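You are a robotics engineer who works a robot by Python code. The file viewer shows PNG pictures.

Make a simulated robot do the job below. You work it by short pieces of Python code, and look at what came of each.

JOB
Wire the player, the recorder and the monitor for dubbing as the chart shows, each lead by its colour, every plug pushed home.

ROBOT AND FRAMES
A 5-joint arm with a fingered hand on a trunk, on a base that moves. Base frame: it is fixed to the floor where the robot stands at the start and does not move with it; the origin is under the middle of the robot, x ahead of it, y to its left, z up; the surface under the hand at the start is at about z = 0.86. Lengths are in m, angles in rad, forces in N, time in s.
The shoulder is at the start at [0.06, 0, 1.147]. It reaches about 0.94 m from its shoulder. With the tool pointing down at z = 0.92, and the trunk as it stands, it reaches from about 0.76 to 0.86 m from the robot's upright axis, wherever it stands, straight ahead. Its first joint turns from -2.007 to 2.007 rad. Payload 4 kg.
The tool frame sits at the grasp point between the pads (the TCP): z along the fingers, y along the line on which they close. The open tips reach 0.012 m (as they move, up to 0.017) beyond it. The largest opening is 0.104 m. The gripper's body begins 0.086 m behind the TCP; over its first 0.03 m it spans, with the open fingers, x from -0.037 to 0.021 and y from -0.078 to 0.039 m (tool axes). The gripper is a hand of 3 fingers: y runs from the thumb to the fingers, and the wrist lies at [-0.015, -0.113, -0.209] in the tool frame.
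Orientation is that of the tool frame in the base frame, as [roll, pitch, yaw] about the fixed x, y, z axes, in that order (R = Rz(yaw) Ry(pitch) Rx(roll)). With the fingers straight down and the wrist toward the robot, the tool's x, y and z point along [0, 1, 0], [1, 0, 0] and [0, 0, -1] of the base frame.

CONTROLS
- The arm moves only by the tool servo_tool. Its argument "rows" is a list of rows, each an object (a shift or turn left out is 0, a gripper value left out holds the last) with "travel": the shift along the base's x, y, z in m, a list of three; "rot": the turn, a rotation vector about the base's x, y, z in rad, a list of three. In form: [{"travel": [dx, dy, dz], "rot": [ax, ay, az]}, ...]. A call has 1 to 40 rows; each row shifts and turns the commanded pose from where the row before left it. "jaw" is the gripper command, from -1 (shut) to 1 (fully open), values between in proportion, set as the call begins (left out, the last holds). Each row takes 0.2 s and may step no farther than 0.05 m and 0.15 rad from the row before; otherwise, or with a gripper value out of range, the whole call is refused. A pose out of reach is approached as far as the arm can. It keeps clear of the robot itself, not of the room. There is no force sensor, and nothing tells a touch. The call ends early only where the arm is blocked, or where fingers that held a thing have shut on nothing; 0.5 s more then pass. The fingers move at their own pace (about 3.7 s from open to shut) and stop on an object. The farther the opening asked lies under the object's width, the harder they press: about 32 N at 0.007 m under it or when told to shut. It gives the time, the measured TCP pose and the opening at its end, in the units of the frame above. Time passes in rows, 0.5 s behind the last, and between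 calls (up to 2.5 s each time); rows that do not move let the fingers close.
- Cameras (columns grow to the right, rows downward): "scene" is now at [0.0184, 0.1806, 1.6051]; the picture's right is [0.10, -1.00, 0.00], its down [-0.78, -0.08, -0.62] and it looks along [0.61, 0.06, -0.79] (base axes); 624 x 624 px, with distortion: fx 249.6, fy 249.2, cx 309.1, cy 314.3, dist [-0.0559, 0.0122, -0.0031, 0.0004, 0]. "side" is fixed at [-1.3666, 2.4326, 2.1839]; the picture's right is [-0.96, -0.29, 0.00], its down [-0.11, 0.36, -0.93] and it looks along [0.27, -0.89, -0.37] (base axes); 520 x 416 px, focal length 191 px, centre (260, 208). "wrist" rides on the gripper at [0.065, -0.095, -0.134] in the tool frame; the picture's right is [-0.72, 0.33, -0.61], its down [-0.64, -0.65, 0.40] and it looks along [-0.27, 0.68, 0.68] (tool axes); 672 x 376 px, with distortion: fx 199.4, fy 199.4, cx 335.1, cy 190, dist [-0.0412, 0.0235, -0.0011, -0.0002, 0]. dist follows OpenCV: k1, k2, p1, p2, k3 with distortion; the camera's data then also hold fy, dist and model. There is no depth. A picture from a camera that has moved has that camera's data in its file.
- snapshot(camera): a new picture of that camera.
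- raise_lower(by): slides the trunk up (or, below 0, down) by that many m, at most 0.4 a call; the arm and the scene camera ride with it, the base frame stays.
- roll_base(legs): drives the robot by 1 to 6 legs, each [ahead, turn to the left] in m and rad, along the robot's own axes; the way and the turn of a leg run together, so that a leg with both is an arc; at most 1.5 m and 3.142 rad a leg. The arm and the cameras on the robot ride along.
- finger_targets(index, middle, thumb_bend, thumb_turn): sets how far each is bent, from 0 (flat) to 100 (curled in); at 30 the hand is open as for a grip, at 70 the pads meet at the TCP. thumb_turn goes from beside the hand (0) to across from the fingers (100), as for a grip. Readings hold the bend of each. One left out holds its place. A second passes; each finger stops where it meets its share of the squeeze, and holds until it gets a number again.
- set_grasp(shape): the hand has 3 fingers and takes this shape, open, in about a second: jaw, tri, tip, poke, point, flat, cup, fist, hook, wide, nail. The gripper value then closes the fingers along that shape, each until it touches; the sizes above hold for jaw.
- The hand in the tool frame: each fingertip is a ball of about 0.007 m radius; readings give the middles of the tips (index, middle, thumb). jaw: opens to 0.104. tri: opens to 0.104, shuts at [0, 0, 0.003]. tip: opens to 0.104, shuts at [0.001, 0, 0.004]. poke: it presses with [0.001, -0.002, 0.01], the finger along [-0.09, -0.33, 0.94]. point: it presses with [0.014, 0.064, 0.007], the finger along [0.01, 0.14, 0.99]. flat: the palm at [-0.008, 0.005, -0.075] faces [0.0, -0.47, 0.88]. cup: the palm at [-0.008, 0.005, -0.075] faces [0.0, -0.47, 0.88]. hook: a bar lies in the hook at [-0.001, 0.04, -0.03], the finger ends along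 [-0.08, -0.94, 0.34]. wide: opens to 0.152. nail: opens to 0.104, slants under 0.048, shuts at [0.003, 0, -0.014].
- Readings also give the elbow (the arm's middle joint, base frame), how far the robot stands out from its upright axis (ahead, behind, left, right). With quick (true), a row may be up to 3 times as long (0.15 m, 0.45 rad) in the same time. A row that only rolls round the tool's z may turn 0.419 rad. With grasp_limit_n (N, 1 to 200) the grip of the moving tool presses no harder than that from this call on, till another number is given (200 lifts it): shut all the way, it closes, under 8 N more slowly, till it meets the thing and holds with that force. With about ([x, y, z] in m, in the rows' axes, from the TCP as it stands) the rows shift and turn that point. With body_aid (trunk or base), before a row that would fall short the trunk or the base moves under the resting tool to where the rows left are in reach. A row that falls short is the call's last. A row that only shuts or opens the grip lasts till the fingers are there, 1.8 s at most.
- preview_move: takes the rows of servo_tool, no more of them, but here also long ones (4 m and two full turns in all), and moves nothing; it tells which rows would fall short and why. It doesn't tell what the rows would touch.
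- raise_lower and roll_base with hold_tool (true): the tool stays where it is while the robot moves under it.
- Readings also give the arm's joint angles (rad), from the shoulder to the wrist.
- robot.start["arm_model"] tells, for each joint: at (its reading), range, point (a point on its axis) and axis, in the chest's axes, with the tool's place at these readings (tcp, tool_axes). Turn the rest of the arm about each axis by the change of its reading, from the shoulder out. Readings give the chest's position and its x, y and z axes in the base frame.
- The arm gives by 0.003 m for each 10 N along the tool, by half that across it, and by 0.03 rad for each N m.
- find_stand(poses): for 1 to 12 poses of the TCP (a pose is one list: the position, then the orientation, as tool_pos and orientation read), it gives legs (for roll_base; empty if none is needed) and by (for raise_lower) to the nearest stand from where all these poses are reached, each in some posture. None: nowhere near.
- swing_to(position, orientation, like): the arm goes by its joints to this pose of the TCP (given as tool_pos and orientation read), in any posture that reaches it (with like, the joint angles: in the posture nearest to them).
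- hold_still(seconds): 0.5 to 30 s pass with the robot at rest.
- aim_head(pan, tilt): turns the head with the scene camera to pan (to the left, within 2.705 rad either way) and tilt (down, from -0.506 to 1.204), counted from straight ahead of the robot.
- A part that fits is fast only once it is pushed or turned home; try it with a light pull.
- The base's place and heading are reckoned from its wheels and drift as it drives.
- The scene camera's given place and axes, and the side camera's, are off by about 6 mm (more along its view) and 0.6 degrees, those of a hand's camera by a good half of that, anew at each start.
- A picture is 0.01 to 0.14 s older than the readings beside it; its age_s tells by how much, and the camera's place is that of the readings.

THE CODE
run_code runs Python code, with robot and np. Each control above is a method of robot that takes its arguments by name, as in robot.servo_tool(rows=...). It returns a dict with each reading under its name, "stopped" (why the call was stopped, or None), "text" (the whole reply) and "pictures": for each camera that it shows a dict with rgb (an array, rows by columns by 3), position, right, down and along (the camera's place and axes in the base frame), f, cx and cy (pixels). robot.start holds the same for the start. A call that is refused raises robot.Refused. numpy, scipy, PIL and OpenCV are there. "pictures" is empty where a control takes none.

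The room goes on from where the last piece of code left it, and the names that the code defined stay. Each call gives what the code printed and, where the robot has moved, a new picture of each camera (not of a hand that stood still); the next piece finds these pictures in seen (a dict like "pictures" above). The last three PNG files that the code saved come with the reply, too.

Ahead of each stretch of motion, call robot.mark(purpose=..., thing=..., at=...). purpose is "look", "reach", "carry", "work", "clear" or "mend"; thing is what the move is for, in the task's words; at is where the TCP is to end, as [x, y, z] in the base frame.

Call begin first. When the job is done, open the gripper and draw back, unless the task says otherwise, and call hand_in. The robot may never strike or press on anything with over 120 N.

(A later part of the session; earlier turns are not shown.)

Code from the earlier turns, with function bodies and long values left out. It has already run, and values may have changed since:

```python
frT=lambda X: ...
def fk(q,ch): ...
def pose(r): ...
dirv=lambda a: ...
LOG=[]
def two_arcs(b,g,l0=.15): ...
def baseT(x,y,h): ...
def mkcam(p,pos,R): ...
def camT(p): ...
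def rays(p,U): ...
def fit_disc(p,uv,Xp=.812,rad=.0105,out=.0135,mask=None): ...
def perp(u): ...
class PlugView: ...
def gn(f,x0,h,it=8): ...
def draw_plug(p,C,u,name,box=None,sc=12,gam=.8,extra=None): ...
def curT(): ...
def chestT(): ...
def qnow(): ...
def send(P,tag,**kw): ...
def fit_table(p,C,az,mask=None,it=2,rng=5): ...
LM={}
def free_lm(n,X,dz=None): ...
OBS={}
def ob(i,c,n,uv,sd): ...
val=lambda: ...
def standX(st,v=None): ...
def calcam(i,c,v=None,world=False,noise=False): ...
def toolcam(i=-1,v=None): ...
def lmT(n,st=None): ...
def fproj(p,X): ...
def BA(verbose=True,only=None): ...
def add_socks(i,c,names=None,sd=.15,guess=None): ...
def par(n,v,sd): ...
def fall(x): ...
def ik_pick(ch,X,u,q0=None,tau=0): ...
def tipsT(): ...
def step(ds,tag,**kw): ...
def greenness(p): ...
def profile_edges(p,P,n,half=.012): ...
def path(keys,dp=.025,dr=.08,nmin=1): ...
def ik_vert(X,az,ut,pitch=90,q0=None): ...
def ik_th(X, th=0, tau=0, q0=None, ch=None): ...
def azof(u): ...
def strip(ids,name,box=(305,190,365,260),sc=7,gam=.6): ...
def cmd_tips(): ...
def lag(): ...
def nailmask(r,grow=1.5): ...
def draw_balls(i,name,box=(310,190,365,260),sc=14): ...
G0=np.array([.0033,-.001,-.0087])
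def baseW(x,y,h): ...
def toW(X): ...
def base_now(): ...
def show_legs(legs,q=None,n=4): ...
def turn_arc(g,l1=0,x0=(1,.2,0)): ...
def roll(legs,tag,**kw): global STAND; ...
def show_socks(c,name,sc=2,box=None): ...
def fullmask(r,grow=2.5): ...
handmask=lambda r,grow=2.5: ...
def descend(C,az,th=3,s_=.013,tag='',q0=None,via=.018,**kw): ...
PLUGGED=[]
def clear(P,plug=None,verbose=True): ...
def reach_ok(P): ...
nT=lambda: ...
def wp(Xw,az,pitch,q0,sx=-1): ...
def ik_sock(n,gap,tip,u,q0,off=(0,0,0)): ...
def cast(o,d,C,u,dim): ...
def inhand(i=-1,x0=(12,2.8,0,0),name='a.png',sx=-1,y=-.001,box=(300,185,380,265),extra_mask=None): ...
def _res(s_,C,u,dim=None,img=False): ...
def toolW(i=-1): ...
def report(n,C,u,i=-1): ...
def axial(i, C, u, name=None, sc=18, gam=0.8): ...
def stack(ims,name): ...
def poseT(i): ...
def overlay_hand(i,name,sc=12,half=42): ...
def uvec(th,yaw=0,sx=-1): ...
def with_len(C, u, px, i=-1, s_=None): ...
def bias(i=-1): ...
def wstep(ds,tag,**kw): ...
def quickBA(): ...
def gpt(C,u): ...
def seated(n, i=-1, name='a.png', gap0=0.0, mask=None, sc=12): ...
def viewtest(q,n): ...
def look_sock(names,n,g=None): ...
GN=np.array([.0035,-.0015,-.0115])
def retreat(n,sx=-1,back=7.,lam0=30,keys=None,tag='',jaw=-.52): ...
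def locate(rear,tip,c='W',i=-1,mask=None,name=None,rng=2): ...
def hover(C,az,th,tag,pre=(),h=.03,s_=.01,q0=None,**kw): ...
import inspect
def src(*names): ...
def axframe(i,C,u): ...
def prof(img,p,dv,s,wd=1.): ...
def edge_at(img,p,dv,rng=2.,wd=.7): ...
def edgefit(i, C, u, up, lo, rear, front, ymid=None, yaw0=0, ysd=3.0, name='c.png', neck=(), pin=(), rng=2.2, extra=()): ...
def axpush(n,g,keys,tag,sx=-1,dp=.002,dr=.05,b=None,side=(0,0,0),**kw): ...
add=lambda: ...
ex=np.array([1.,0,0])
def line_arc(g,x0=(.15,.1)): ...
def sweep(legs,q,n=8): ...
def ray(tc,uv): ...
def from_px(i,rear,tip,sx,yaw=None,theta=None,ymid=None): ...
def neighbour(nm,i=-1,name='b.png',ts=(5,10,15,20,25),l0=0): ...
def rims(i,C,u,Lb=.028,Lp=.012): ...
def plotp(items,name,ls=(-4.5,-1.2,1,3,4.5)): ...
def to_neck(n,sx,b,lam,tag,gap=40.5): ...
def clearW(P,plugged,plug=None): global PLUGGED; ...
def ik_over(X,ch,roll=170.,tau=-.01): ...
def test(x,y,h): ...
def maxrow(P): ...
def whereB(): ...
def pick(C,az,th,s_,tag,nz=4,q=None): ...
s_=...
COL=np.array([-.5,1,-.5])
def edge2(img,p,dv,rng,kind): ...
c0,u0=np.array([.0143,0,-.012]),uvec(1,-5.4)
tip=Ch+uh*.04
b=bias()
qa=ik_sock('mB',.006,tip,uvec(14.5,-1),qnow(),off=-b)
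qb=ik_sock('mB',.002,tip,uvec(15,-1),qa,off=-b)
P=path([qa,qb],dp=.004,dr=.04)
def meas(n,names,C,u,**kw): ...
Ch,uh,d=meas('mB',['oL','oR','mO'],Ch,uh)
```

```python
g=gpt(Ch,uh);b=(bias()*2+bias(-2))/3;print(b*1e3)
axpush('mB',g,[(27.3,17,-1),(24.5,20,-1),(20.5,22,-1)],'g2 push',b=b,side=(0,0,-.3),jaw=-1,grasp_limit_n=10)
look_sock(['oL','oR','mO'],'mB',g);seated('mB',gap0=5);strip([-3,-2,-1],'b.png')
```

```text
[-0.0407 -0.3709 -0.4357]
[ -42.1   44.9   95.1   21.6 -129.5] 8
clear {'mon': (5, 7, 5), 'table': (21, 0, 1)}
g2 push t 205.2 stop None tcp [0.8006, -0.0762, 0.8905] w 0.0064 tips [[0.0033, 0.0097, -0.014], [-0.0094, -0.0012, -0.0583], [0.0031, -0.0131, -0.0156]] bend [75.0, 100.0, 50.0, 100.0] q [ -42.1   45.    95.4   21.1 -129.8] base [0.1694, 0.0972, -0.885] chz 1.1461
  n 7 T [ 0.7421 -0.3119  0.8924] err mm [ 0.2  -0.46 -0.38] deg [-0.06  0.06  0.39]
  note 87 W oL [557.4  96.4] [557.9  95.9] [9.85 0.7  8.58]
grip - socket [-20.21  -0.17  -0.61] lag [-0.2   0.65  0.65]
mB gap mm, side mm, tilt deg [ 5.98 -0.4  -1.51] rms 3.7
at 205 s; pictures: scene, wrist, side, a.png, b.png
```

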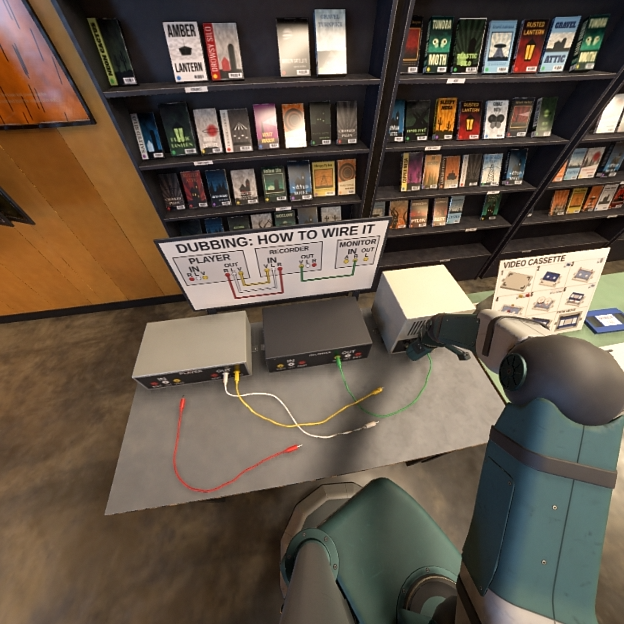

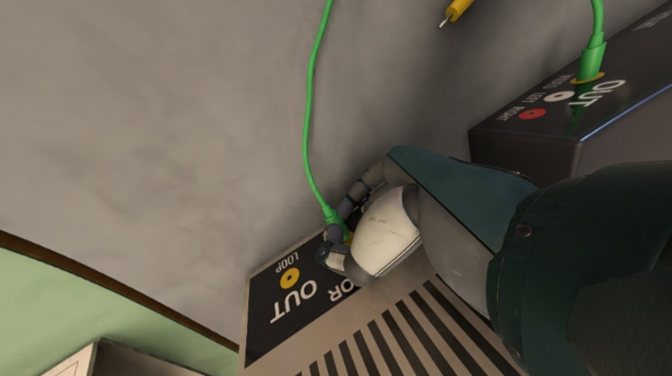

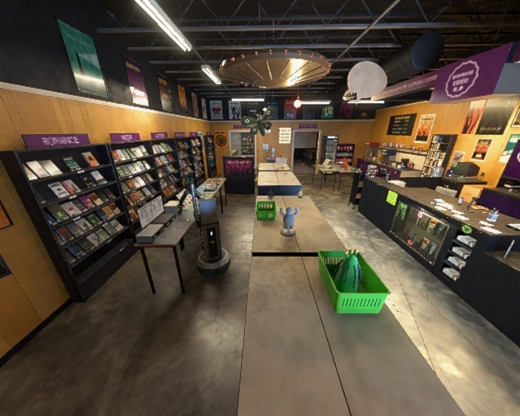

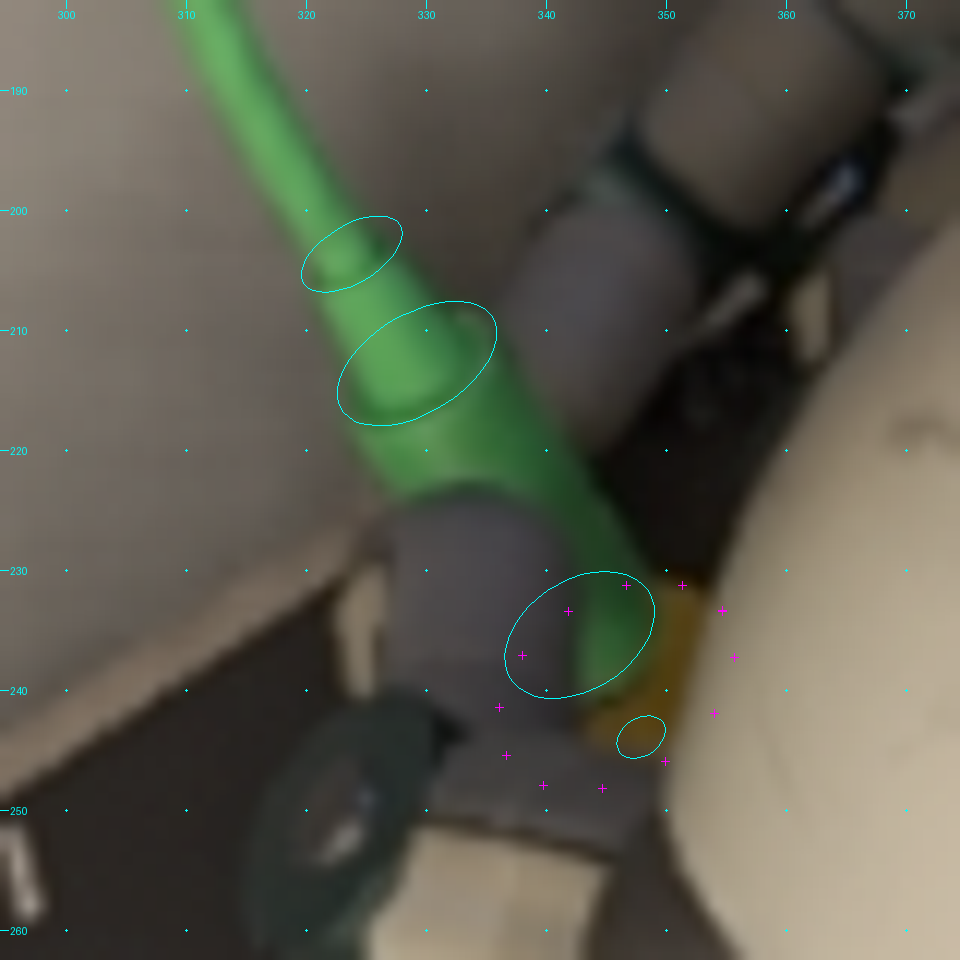

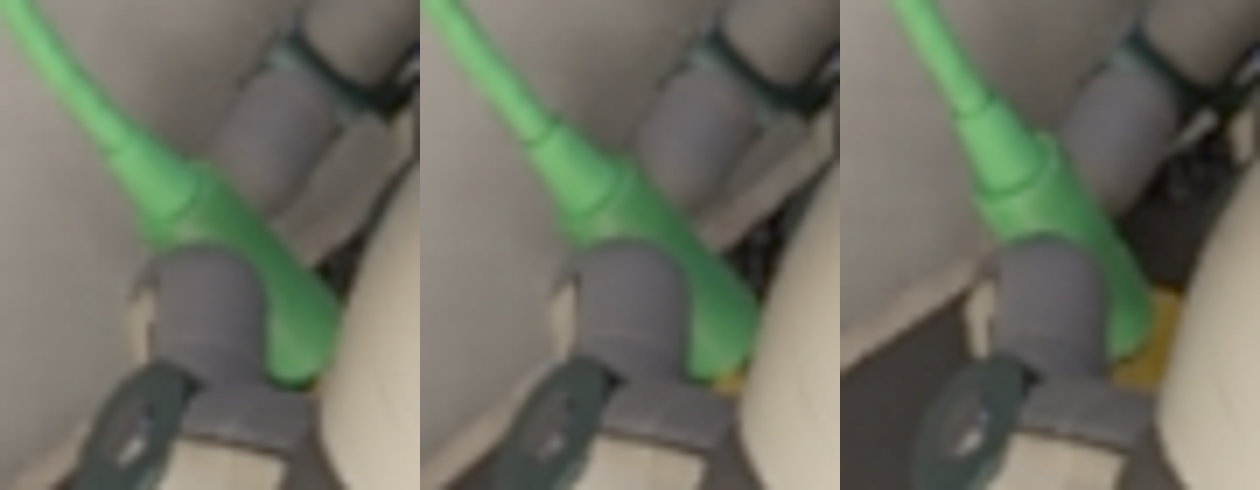

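```python
b=(bias()*2+bias(-2))/3
to_neck('mB',-1,b,31,'g2 back',gap=41.5);d=look_sock(['oL','oR','mO'],'mB',GN);strip([55,-1],'b.png')
```

```text
[ -41.2   40.9  107.2    5.  -137.3] 8
clear {'mon': (5, 0, 5), 'table': (16, 7, 2)}
g2 back t 207.4 stop None tcp [0.7823, -0.0805, 0.8945] w 0.0143 tips [[0.003, 0.0142, -0.0132], [-0.009, -0.0043, -0.0471], [0.0031, -0.0153, -0.015]] bend [73.0, 93.0, 50.0, 100.0] q [ -41.2   40.9  107.7    4.  -137.1] base [0.1694, 0.0972, -0.885] chz 1.1461
  n 7 T [ 0.7226 -0.3107  0.8955] err mm [ 0.45 -0.26  1.35] deg [-0.21 -0.25 -0.09]
GN - socket by readings [-41.2    1.68   1.69] lag [0.32 0.13 2.05]
  note 88 W oL [572.9 144.3] [573.8 143.9] [9.81 0.68 8.24]
  note 88 W oR [543.4 157.7] [546.3 157. ] [10.   0.7  0. ]
grip - socket [-41.02  -0.27   1.24] lag [0.32 0.13 2.05]
at 207 s; pictures: scene, wrist, side, b.png
```

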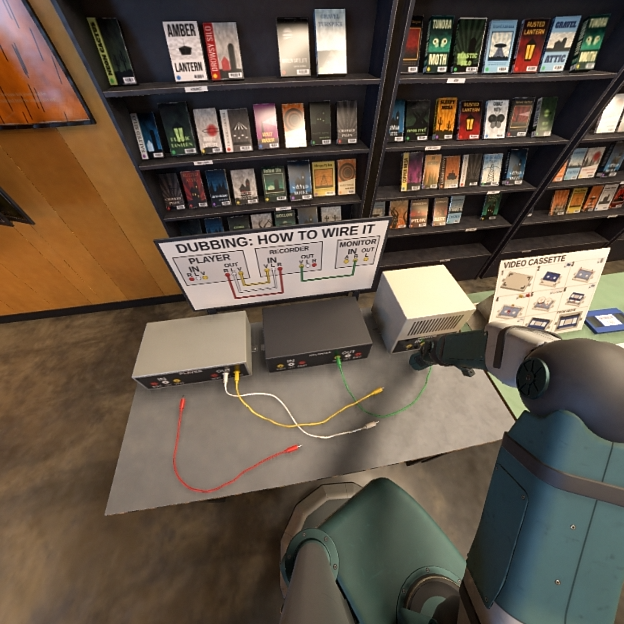

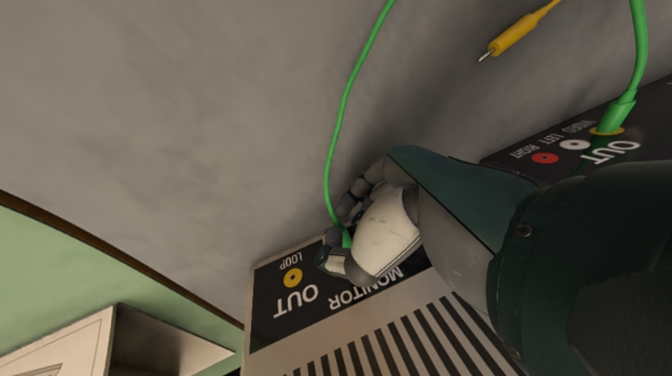

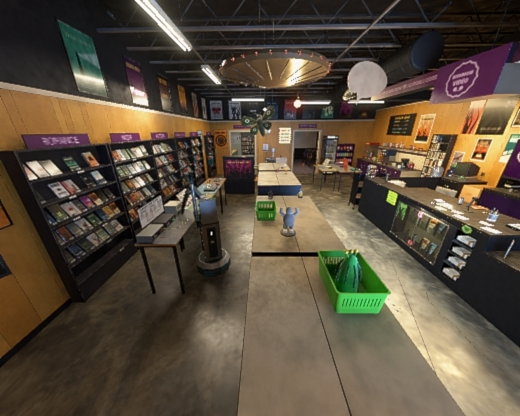

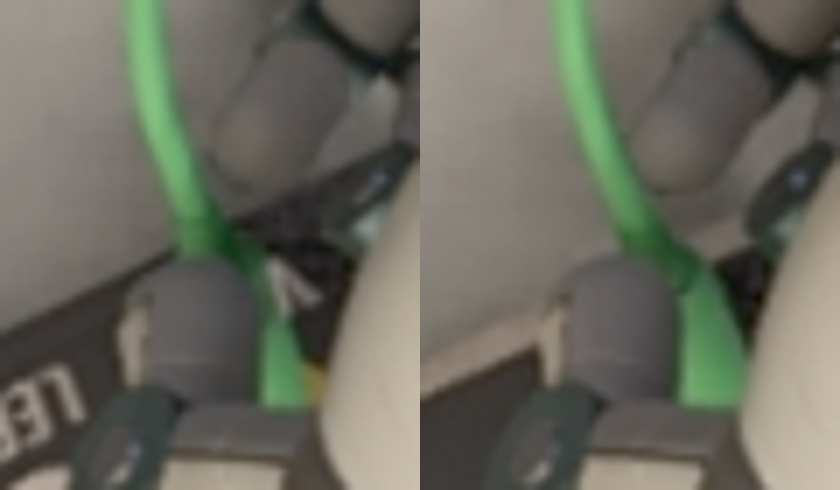

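```python
del OBS[(88,'W')]['oR'];d=look_sock([],'mB',GN)
c=np.clip(np.array([-40.5,0,0])-d,-2,2)*.8;print(c)
wstep([c,[0,0,0],[0,0,0]],'g2 neck',jaw=-1,grasp_limit_n=9)
d=look_sock(['oL','mO'],'mB',GN);c=np.clip(-d*[0,1,1],-1.2,1.2)/2*.7
wstep([c+[2,0,0],c+[2,0,0],[2,-.2,0],[2,-.2,0],[2,-.2,0],[1.5,-.2,-.2],[1.5,-.2,-.2],[1.2,0,-.2]],'g2 press')
look_sock(['oL','mO'],'mB',GN);strip([59,-2,-1],'b.png')
def tipsrel(n,ids):
    for i in ids:
        p,R=toolW(i);ft=np.array(LOG[i]['r']['fingertips']);print(LOG[i]['tag'],((p+ft[[0,2]]@R.T-LM[n](val()))*1e3).round(1).tolist())
tipsrel('mB',(-2,-1))
```

```text
grip - socket [-41.17  -0.17   1.31] lag [0.32 0.13 2.05]
[ 0.5367  0.1345 -1.0515]
g2 neck t 208.5 stop None tcp [0.7829, -0.0816, 0.893] w 0.0027 tips [[0.0048, 0.0063, -0.0141], [-0.009, -0.0047, -0.0489], [0.0027, -0.0105, -0.014]] bend [76.0, 94.0, 50.0, 100.0] q [ -41.2   41.1  107.6    4.  -137. ] base [0.1694, 0.0972, -0.885] chz 1.1461
  T [ 0.7232 -0.3115  0.8923] moved mm [ 0.62 -0.84 -3.24] deg [ 0.16 -0.05 -0.13]
  note 89 W oL [577.5 143.5] [575.4 143.9] [9.73 0.68 8.33]
grip - socket [-40.67  -0.34  -0.64] lag [ 0.49 -1.04 -0.67]
g2 press t 210.4 stop None tcp [0.7905, -0.0769, 0.8914] w 0.0026 tips [[0.0048, 0.0063, -0.0141], [-0.008, -0.0024, -0.0595], [0.0046, -0.0117, -0.0155]] bend [76.0, 100.0, 50.0, 100.0] q [ -41.7   42.2  105.4    5.6 -136.4] base [0.1694, 0.0972, -0.885] chz 1.146
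  T [ 0.7317 -0.3096  0.8917] moved mm [ 8.49  1.95 -0.53] deg [0.38 0.25 0.08]
  note 90 W oL [577.6 137. ] [576.5 137.1] [9.74 0.66 8.44]
grip - socket [-32.49   1.32  -1.5 ] lag [-5.73  1.97 -0.44]
g2 neck [[-43.1, 5.6, -6.0], [-41.3, -3.7, 8.1]]
g2 press [[-34.9, 7.3, -6.8], [-35.5, -2.5, 8.4]]
at 210 s; pictures: scene, wrist, side, b.png
```

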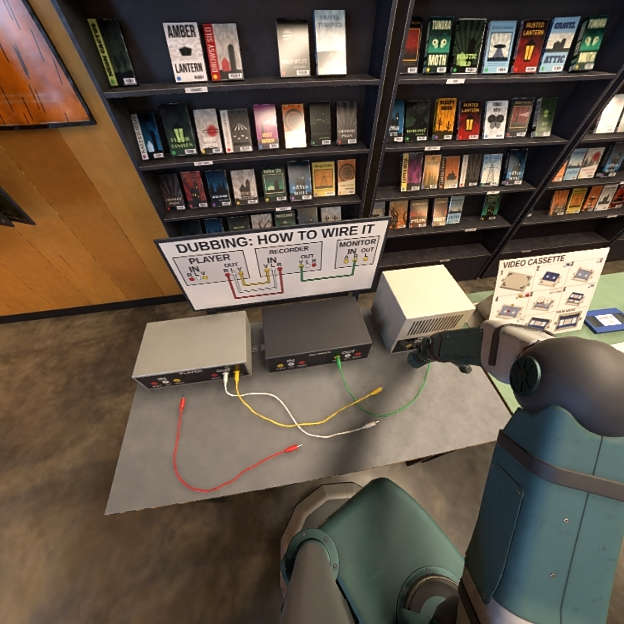

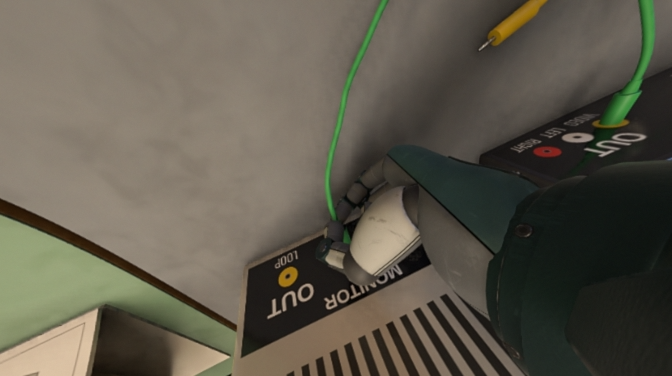

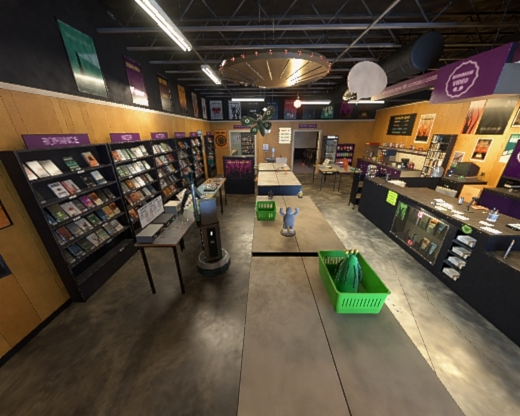

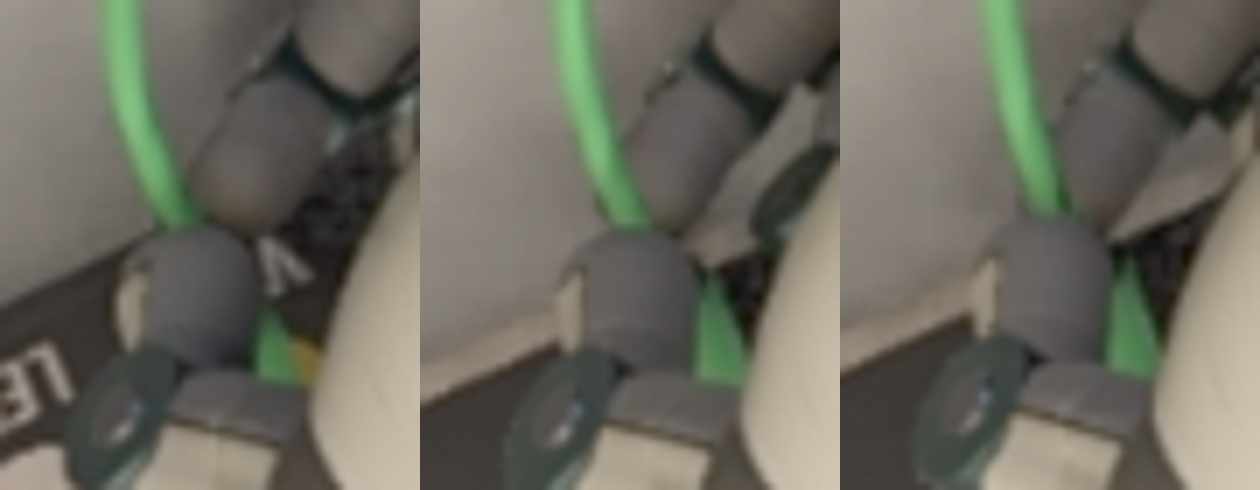

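```python
wstep([[1,-.4,.3],[1,-.3,.2]],'g2 firm');look_sock(['oL','mO'],'mB',GN);tipsrel('mB',(-1,))
Y=LM['mB'](val())[1]
robot.mark(purpose='clear',thing='green plug in monitor IN B',at=frT(lmT([.76,Y+.05,.955])).tolist())
retreat('mB',back=float(-lag()[0]),lam0=28,keys=[([.767,Y+.028,.94],18),([.76,Y+.05,.965],7)],tag='g2 clear',jaw=-.45);show_socks('W','b.png')
```

```text
g2 firm t 210.9 stop None tcp [0.7908, -0.077, 0.8914] w 0.0031 tips [[0.0048, 0.0063, -0.0141], [-0.008, -0.0024, -0.0595], [0.0046, -0.0117, -0.0155]] bend [76.0, 100.0, 50.0, 100.0] q [ -41.7   42.2  105.3    5.8 -136.4] base [0.1694, 0.0972, -0.885] chz 1.146
  T [ 0.7319 -0.3096  0.8926] moved mm [ 0.2  -0.06  0.91] deg [ 0.15  0.21 -0.08]
  note 91 W oL [575.9 136. ] [576.4 136.9] [9.7  0.65 8.27]
grip - socket [-32.45   1.2   -1.26] lag [-7.44  2.72 -0.07]
g2 firm [[-34.9, 7.2, -6.5], [-35.4, -2.7, 8.6]]
clear {'mon': (19, 0, 5), 'table': (15, 0, 2)}
g2 clear t 213.6 stop None tcp [0.7533, -0.0379, 0.9585] w 0.0289 tips [[0.0019, 0.022, -0.0136], [-0.0093, -0.0033, -0.0471], [0.0021, -0.0227, -0.0149]] bend [70.0, 93.0, 50.0, 100.0] q [ -45.4   36.6   94.6   42.4 -115. ] base [0.1694, 0.0972, -0.885] chz 1.1454
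  n 11 T [ 0.7089 -0.2614  0.9574] err mm [ 1.97 -2.54 -0.56] deg [-0.18 -0.33  0.2 ]
W {'rV': [536.6, 24.7], 'rL': [522.3, 39.9], 'rR': [508.3, 54.8], 'oV': [461.5, 105.5], 'oL': [447.1, 121.4], 'oR': [432.1, 137.7], 'mA': [345.3, 232.6], 'mB': [317.4, 262.5], 'mO': [282.8, 299.6]}
at 214 s; pictures: scene, wrist, side, b.png
```

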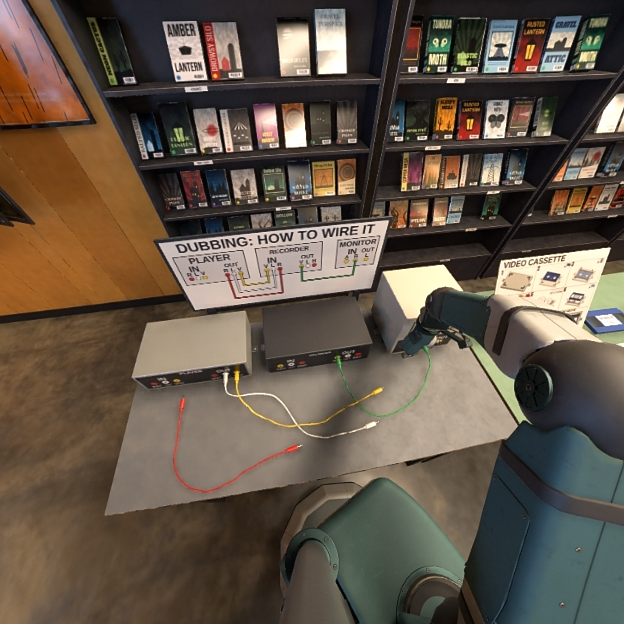

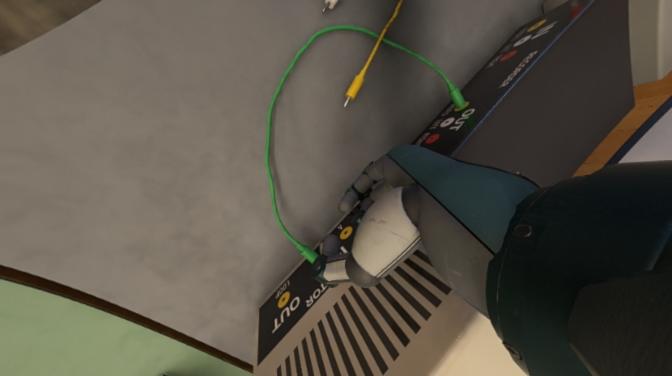

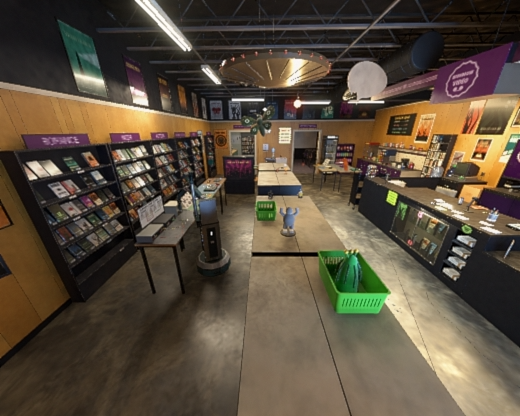

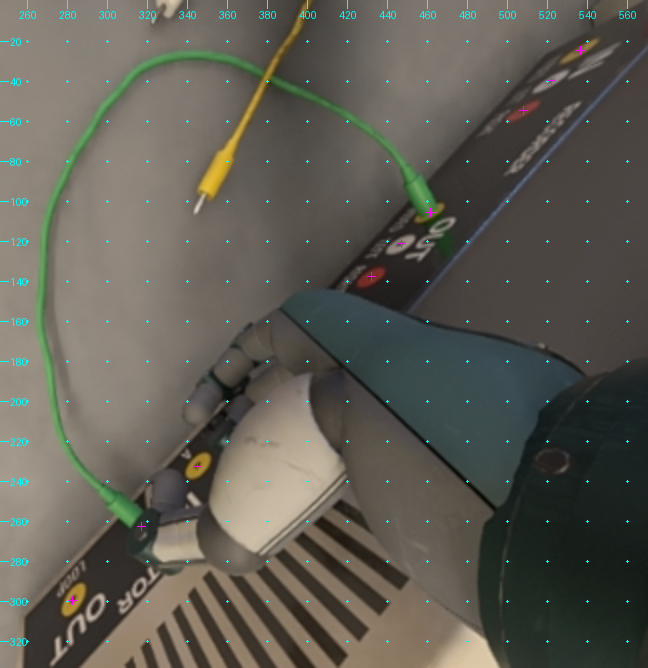

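```python
PLUGGED.append('mB')
add_socks(-1,'W',['mA','mO','oL','oR','rR'],.2);BA(0)
c=calcam(-1,'W',None,True,True);S=LM['mB'](val());draw_plug(c,S-ex*.028,ex,'a.png')
C,az=locate([359,77],[344.5,105.5],name='b.png',rng=3);print(toW(C),az-azof(nT()))
C2,az2=locate([455,8],[424,50],i=84,name='c.png',rng=3)
```

```text
hand-picked [ 0.6407 -0.0935  0.8653] 0.0425 -73.8
plug [ 0.642  -0.0958  0.8653] -75.5 [0.0282 0.0426 0.0508] 4.66
[ 0.6928 -0.0726  0.8653] -73.18261351750697
hand-picked [ 0.6414 -0.0859  0.8653] 0.05 -76.6
plug [ 0.6419 -0.0939  0.8653] -76.3 [0.0284 0.0493 0.0619] 5.53
at 214 s; pictures: a.png, b.png, c.png
```

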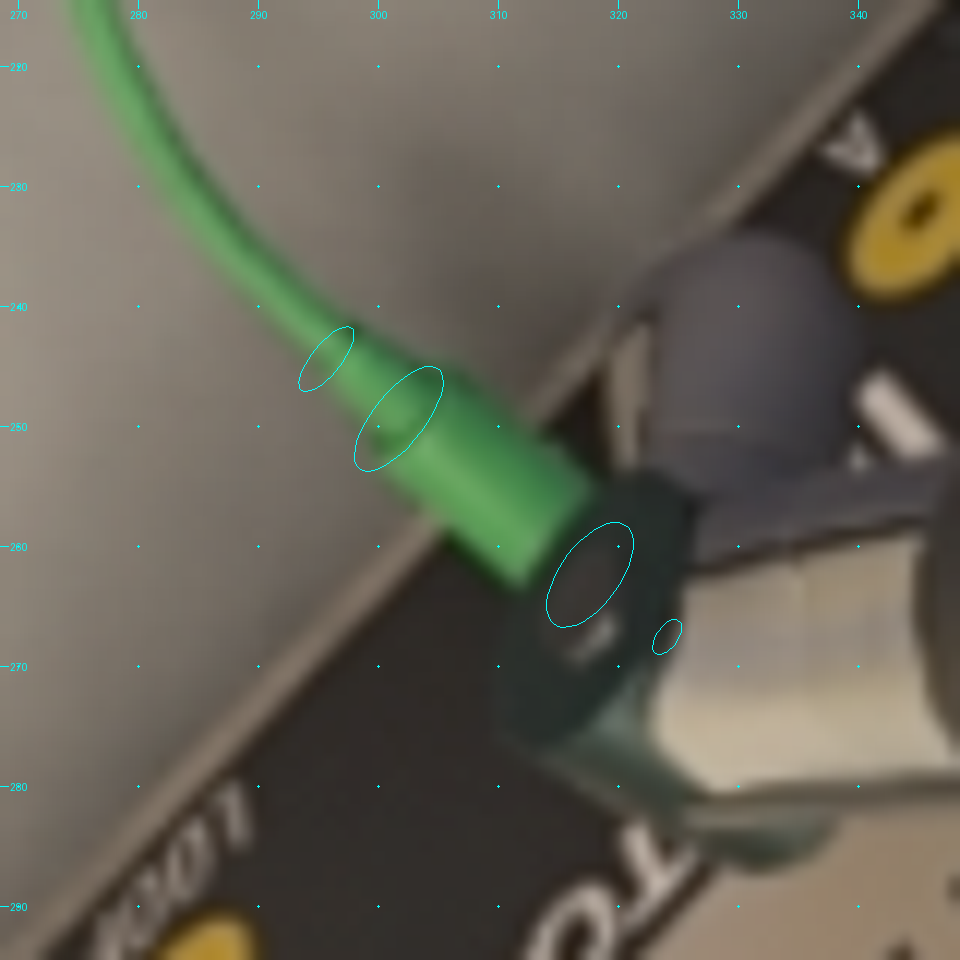

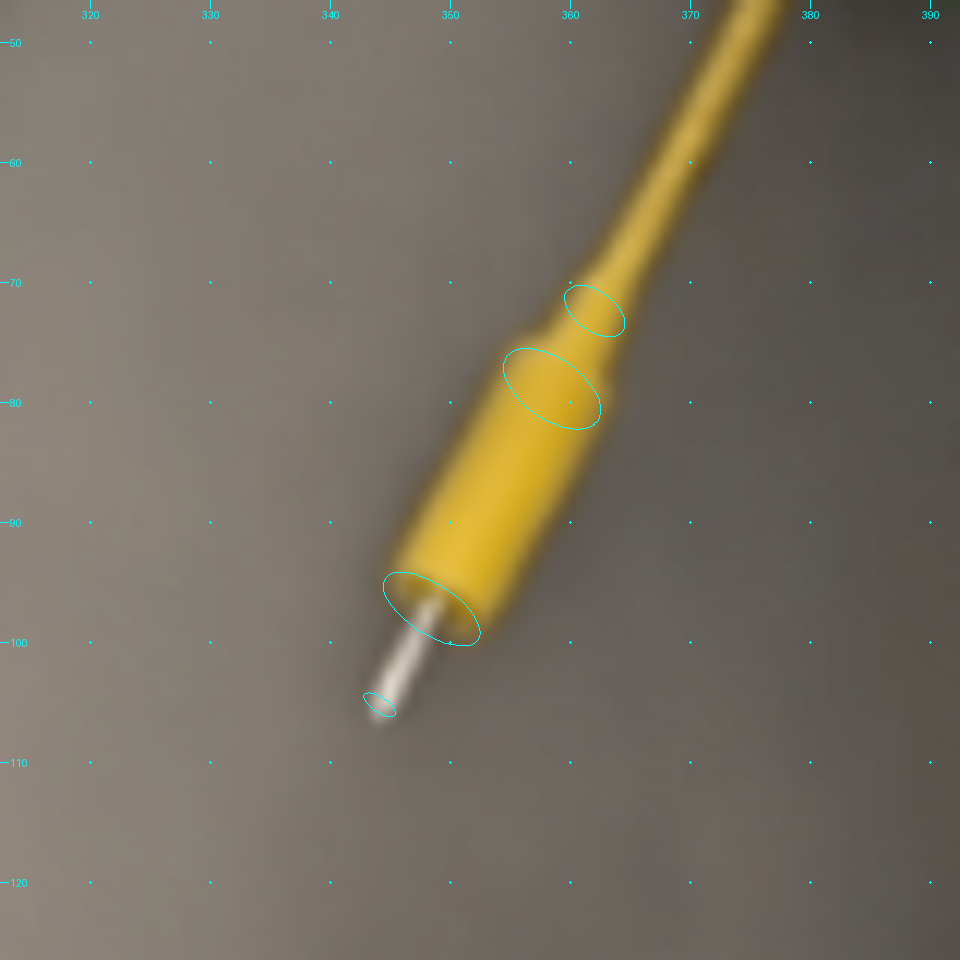

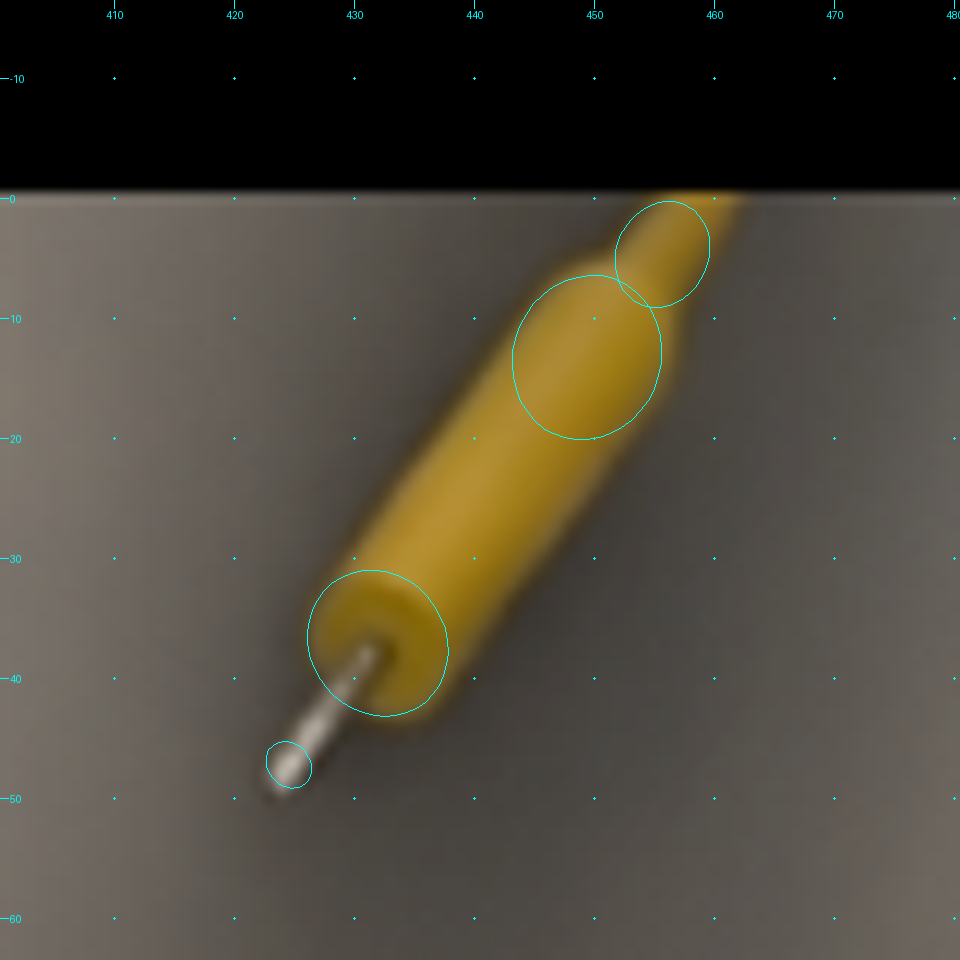

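```python
C=(C+C2)/2+[.0005,0,0];az=-75.5
robot.mark(purpose='reach',thing='yellow lead, second plug',at=frT(C+dirv(az)*.009-[0,0,.01]).tolist())
qm=wp([.715,-.14,.945],-55,68,qnow())
hover(C,az,10,'y2 hover',pre=[qm],h=.022,s_=.0095)
w=calcam(-1,'W');draw_plug(w,C,dirv(az),'a.png');print(lag());show_socks('W','b.png')
```

```text
[-55.0296  30.0626 135.8377 -24.6143 -16.1189] nail line -90.6 plug -75.5
clear {'rec': (56, 9, 6), 'mon': (29, 0, 12), 'table': (24, 18, 0)}
y2 hover t 217.7 stop None tcp [0.6467, 0.0893, 0.8785] w 0.0289 tips [[0.0019, 0.022, -0.0136], [-0.0093, -0.0033, -0.0471], [0.0021, -0.0227, -0.0149]] bend [70.0, 93.0, 50.0, 100.0] q [-54.9  29.9 136.  -24.1 -16.1] base [0.1694, 0.0972, -0.885] chz 1.1454
  n 18 T [ 0.6415 -0.1094  0.8788] err mm [-4.36 -0.59  0.81] deg [0.12 0.35 0.08]
[-1.98 -0.3  -0.08]
W {'oV': [327.6, 79.7], 'oL': [345.8, 106.5], 'oR': [362.3, 130.8], 'mA': [425.6, 225.6], 'mB': [438.9, 245.7], 'mO': [452.7, 266.7]}
at 218 s; pictures: scene, wrist, side, a.png, b.png
```

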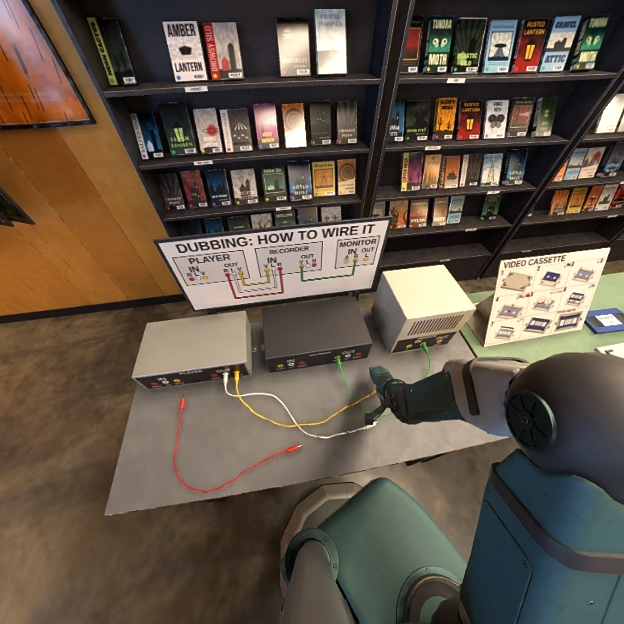

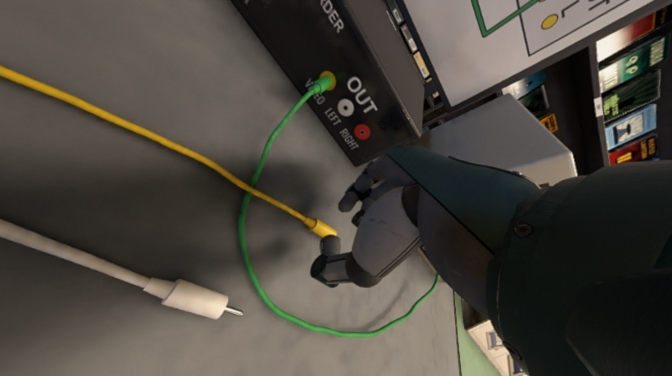

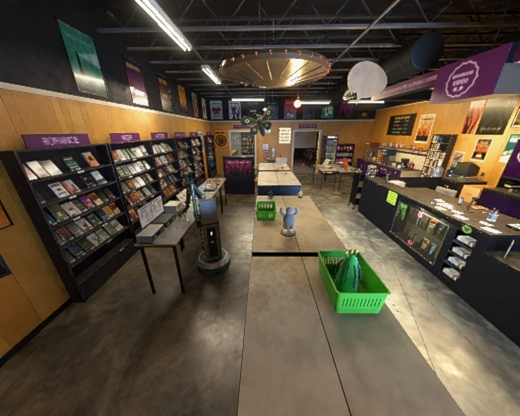

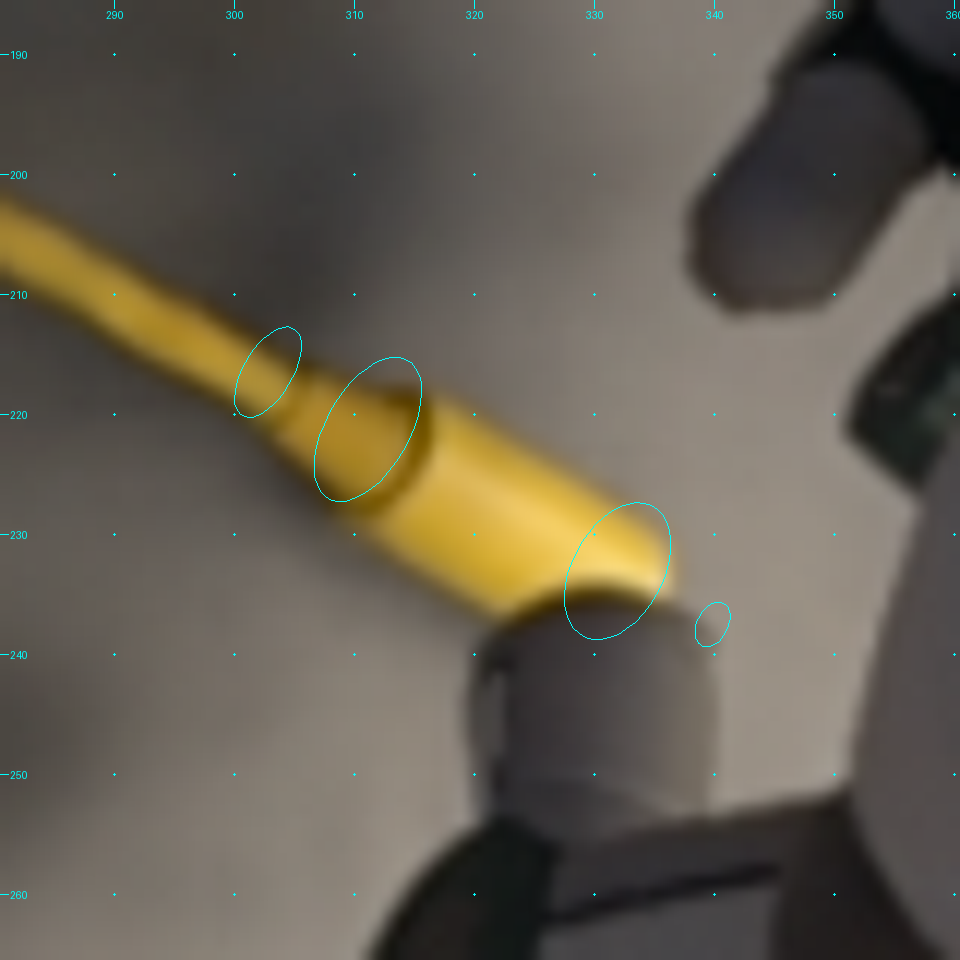

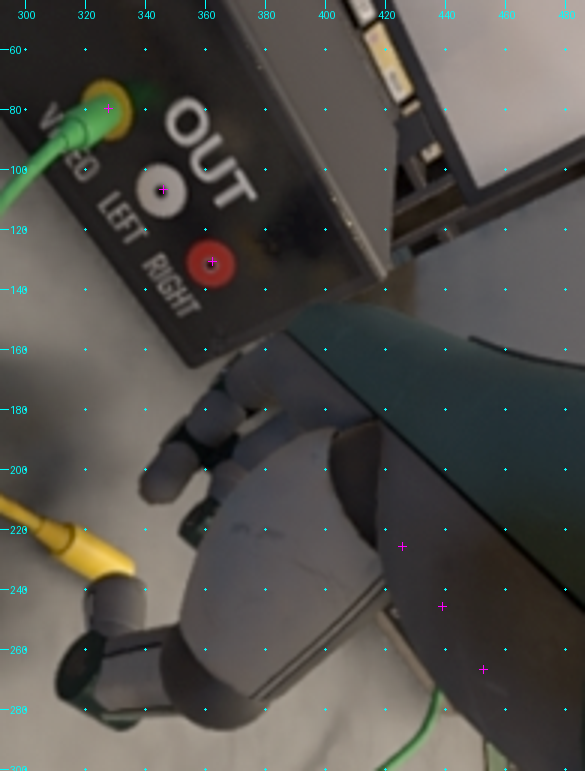

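```python
add_socks(-1,'W',['oL','oR'],.2);quickBA()
Cw,azw=locate([172,293],[243,314],name='b.png',rng=3);Cw2,azw2=toW(Cw),azw-azof(nT());print(Cw2,azw2)
C=C+[-.0005,-.001,0]
pick(C,az,10,.0095,'y2',nz=5);strip([-2,-1],'a.png')
```

```text
hand-picked [ 0.5513 -0.0422  0.8653] 0.0409 -80.3
plug [ 0.5518 -0.0404  0.8653] -81.2 [0.0127 0.014  0.0292] 8.6
[ 0.6005 -0.0209  0.8653] -78.92109664297999
[-54.8852  34.2591 134.9564 -27.9174 -16.1197] nail line -90.70932772542267 plug -75.5
y2 down t 218.7 stop None tcp [0.6501, 0.0884, 0.8563] w 0.0289 tips [[0.0019, 0.022, -0.0136], [-0.0093, -0.0033, -0.0471], [0.0021, -0.0227, -0.0149]] bend [70.0, 93.0, 50.0, 100.0] q [-54.9  34.6 134.5 -27.9 -16.1] base [0.1694, 0.0972, -0.885] chz 1.1454
  n 3 T [ 0.6462 -0.1097  0.8571] err mm [0.82 0.12 1.06] deg [ 0.07 -0.12  0.19]
[[ 0.668  -0.1057  0.8704]
 [ 0.6233 -0.1049  0.8711]] lag [-1.17  0.18  0.97]
off [-0.8 -0.1 -1.1]
y2 shut t 220.3 stop None tcp [0.6495, 0.0891, 0.8541] w 0.0076 tips [[0.0027, 0.0101, -0.0151], [-0.0077, -0.0024, -0.0512], [0.002, -0.0132, -0.0151]] bend [75.0, 96.0, 50.0, 100.0] q [-54.8  34.9 134.6 -28.3 -16.1] base [0.1694, 0.0972, -0.885] chz 1.1454
  T [ 0.6458 -0.1109  0.8548] moved mm [-0.35 -1.18 -2.33] deg [-0.08 -0.03 -0.09]
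[-0.76 -0.88  1.09]
at 220 s; pictures: scene, wrist, side, b.png, a.png
```

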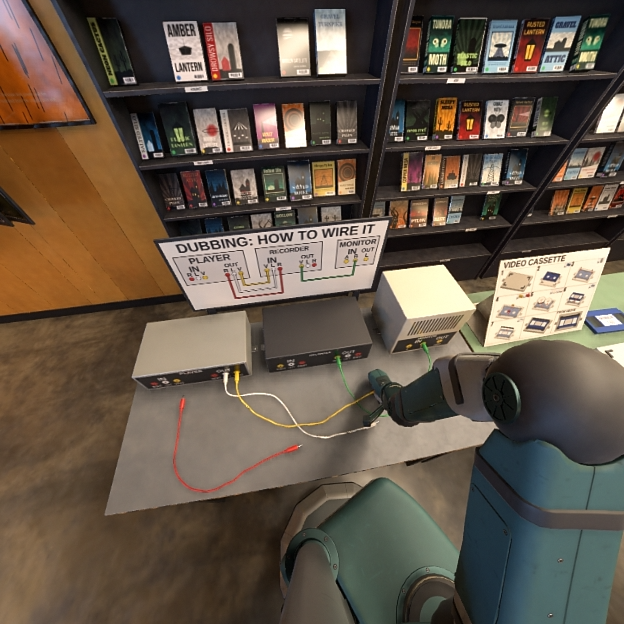

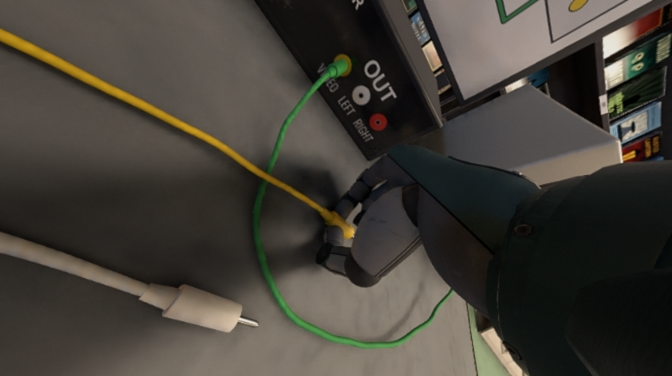

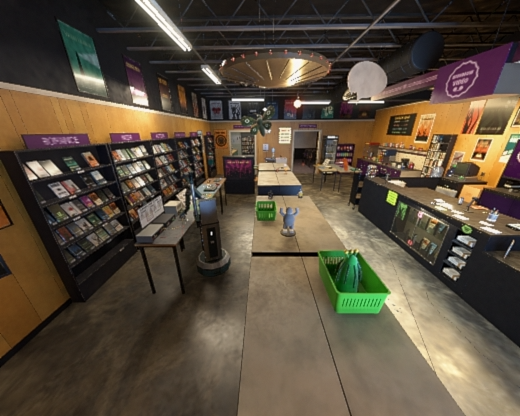

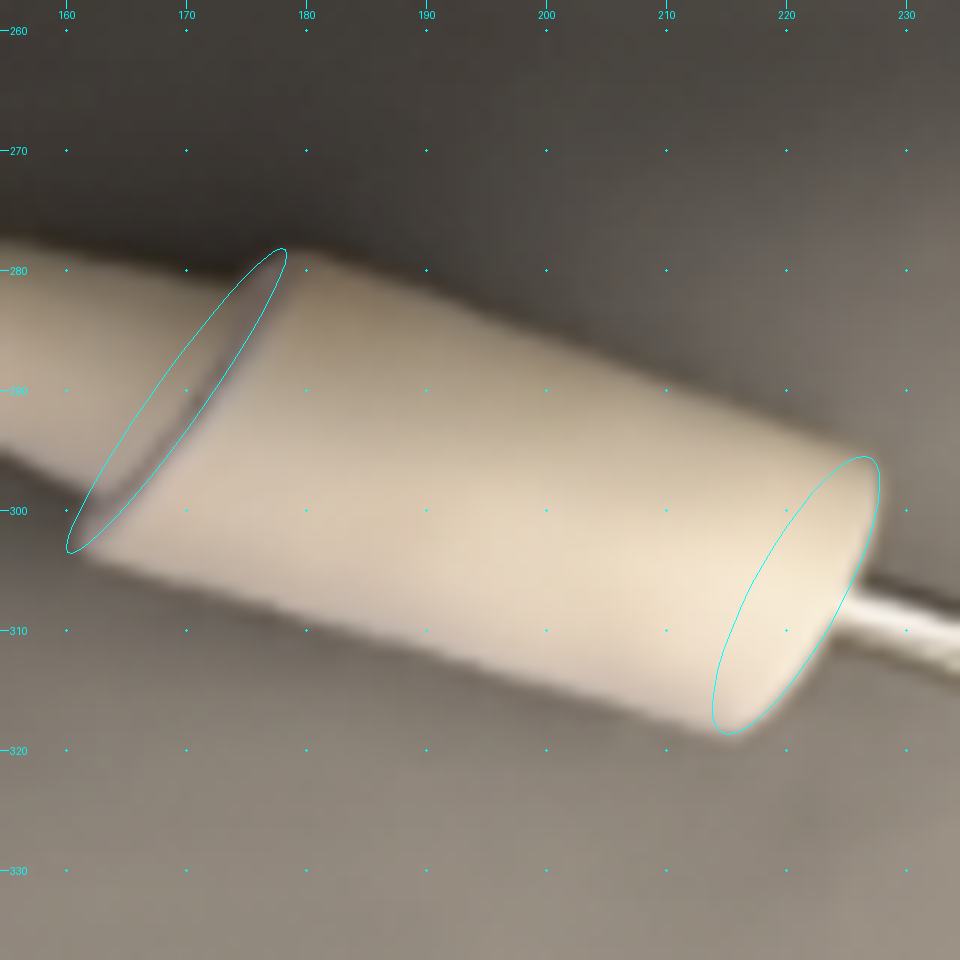

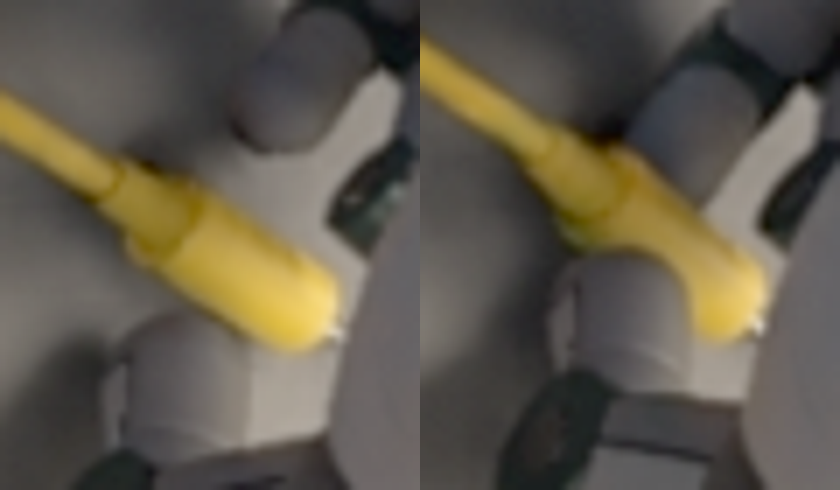

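```python
p,R=curT();X=p+R@G0;q0=qnow();pit=np.degrees(q0[1:4].sum())-90
uh=uvec(9,1);Ch=np.array([.0035,-.001,-.0116])-uh*.0115;tip=Ch+uh*.04
q1=wp(toW(X)+[0,0,.018],azof(-R[:,0])-azof(nT()),pit,q0)
q2=wp([.712,-.055,.935],-66,60,q1);q3=wp([.745,.04,.97],-28,72,q2);q4=wp([.752,.14,.955],8,80,q3);q5=wp([.755,.188,.915],7,80,q4)
q6=ik_sock('rV',.011,tip,uvec(12,1),q5)
for q in(q1,q2,q3,q4,q5,q6):
    p_,R_=fk(q,chestT());print(np.degrees(q).round(1),'plug pitch',np.degrees(np.arcsin((R_@uh)[2])).round(1),round(azof(R_@uh)-azof(nT()),1),toW(p_+R_@G0))
P=path([q1,q2,q3,q4,q5,q6],dp=.019,dr=.10);print(len(P),maxrow(P));assert clear(P,-1)>.008 and reach_ok(P)
robot.mark(purpose='carry',thing='yellow lead, second plug, to recorder IN VIDEO',at=frT(P[-1][0]).tolist())
send(P,'y2 carry',jaw=-1,grasp_limit_n=7);show_socks('W','b.png');stack([axial(-2,Ch,uh),axial(-1,Ch,uh)],'a.png');print(lag())
```

```text
[-54.8  31.1 135.6 -25.6 -16.4] plug pitch 1.2 -87.2 [ 0.696  -0.0828  0.8807]
[-60.   23.  128.3  -1.3 -33.7] plug pitch 7.1 -66.8 [ 0.712 -0.055  0.935]
[-73.2  25.6 112.4  24.  -56.1] plug pitch 6.4 -31.2 [0.745 0.04  0.97 ]
[-85.6  33.4 101.7  34.9 -78.6] plug pitch 1.8 3.7 [0.752 0.14  0.955]
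[-90.1  40.4  97.   32.6 -73.2] plug pitch 1.5 2.8 [0.755 0.188 0.915]
[-89.8  44.7  92.6  31.6 -72.3] plug pitch 2.5 1.6 [0.7754 0.1945 0.8962]
28 (np.float64(0.021855455336064974), np.float64(0.12453818612720324))
clear {'player': (45, 27, 11), 'rec': (10, 27, 23), 'table': (0, 0, 0), 'oV': (58, 11, 1)}
y2 carry t 226.1 stop None tcp [0.6585, 0.378, 0.8879] w 0.0063 tips [[0.0035, 0.0092, -0.0141], [-0.0081, -0.0029, -0.0583], [0.003, -0.0132, -0.0151]] bend [75.0, 100.0, 50.0, 100.0] q [-89.7  45.2  92.1  31.7 -72.5] base [0.1694, 0.0972, -0.885] chz 1.1454
  n 27 T [0.7417 0.1634 0.8883] err mm [ 1.66 -0.73 -0.82] deg [0.01 0.14 0.22]
W {'pR': [470.9, 115.0], 'pL': [456.2, 133.1], 'pV': [440.4, 152.7], 'iR': [539.0, 33.1], 'iL': [526.9, 47.2], 'iV': [514.7, 61.6], 'rV': [361.8, 248.9], 'rL': [337.3, 278.4], 'rR': [310.7, 310.2]}
-2 model length px 28.51 a [327.0909 215.447 ] d [0.7151 0.699 ]
-1 model length px 28.51 a [327.0909 215.447 ] d [0.7151 0.699 ]
[ 0.81 -1.14 -0.12]
at 226 s; pictures: scene, wrist, side, b.png, a.png
```

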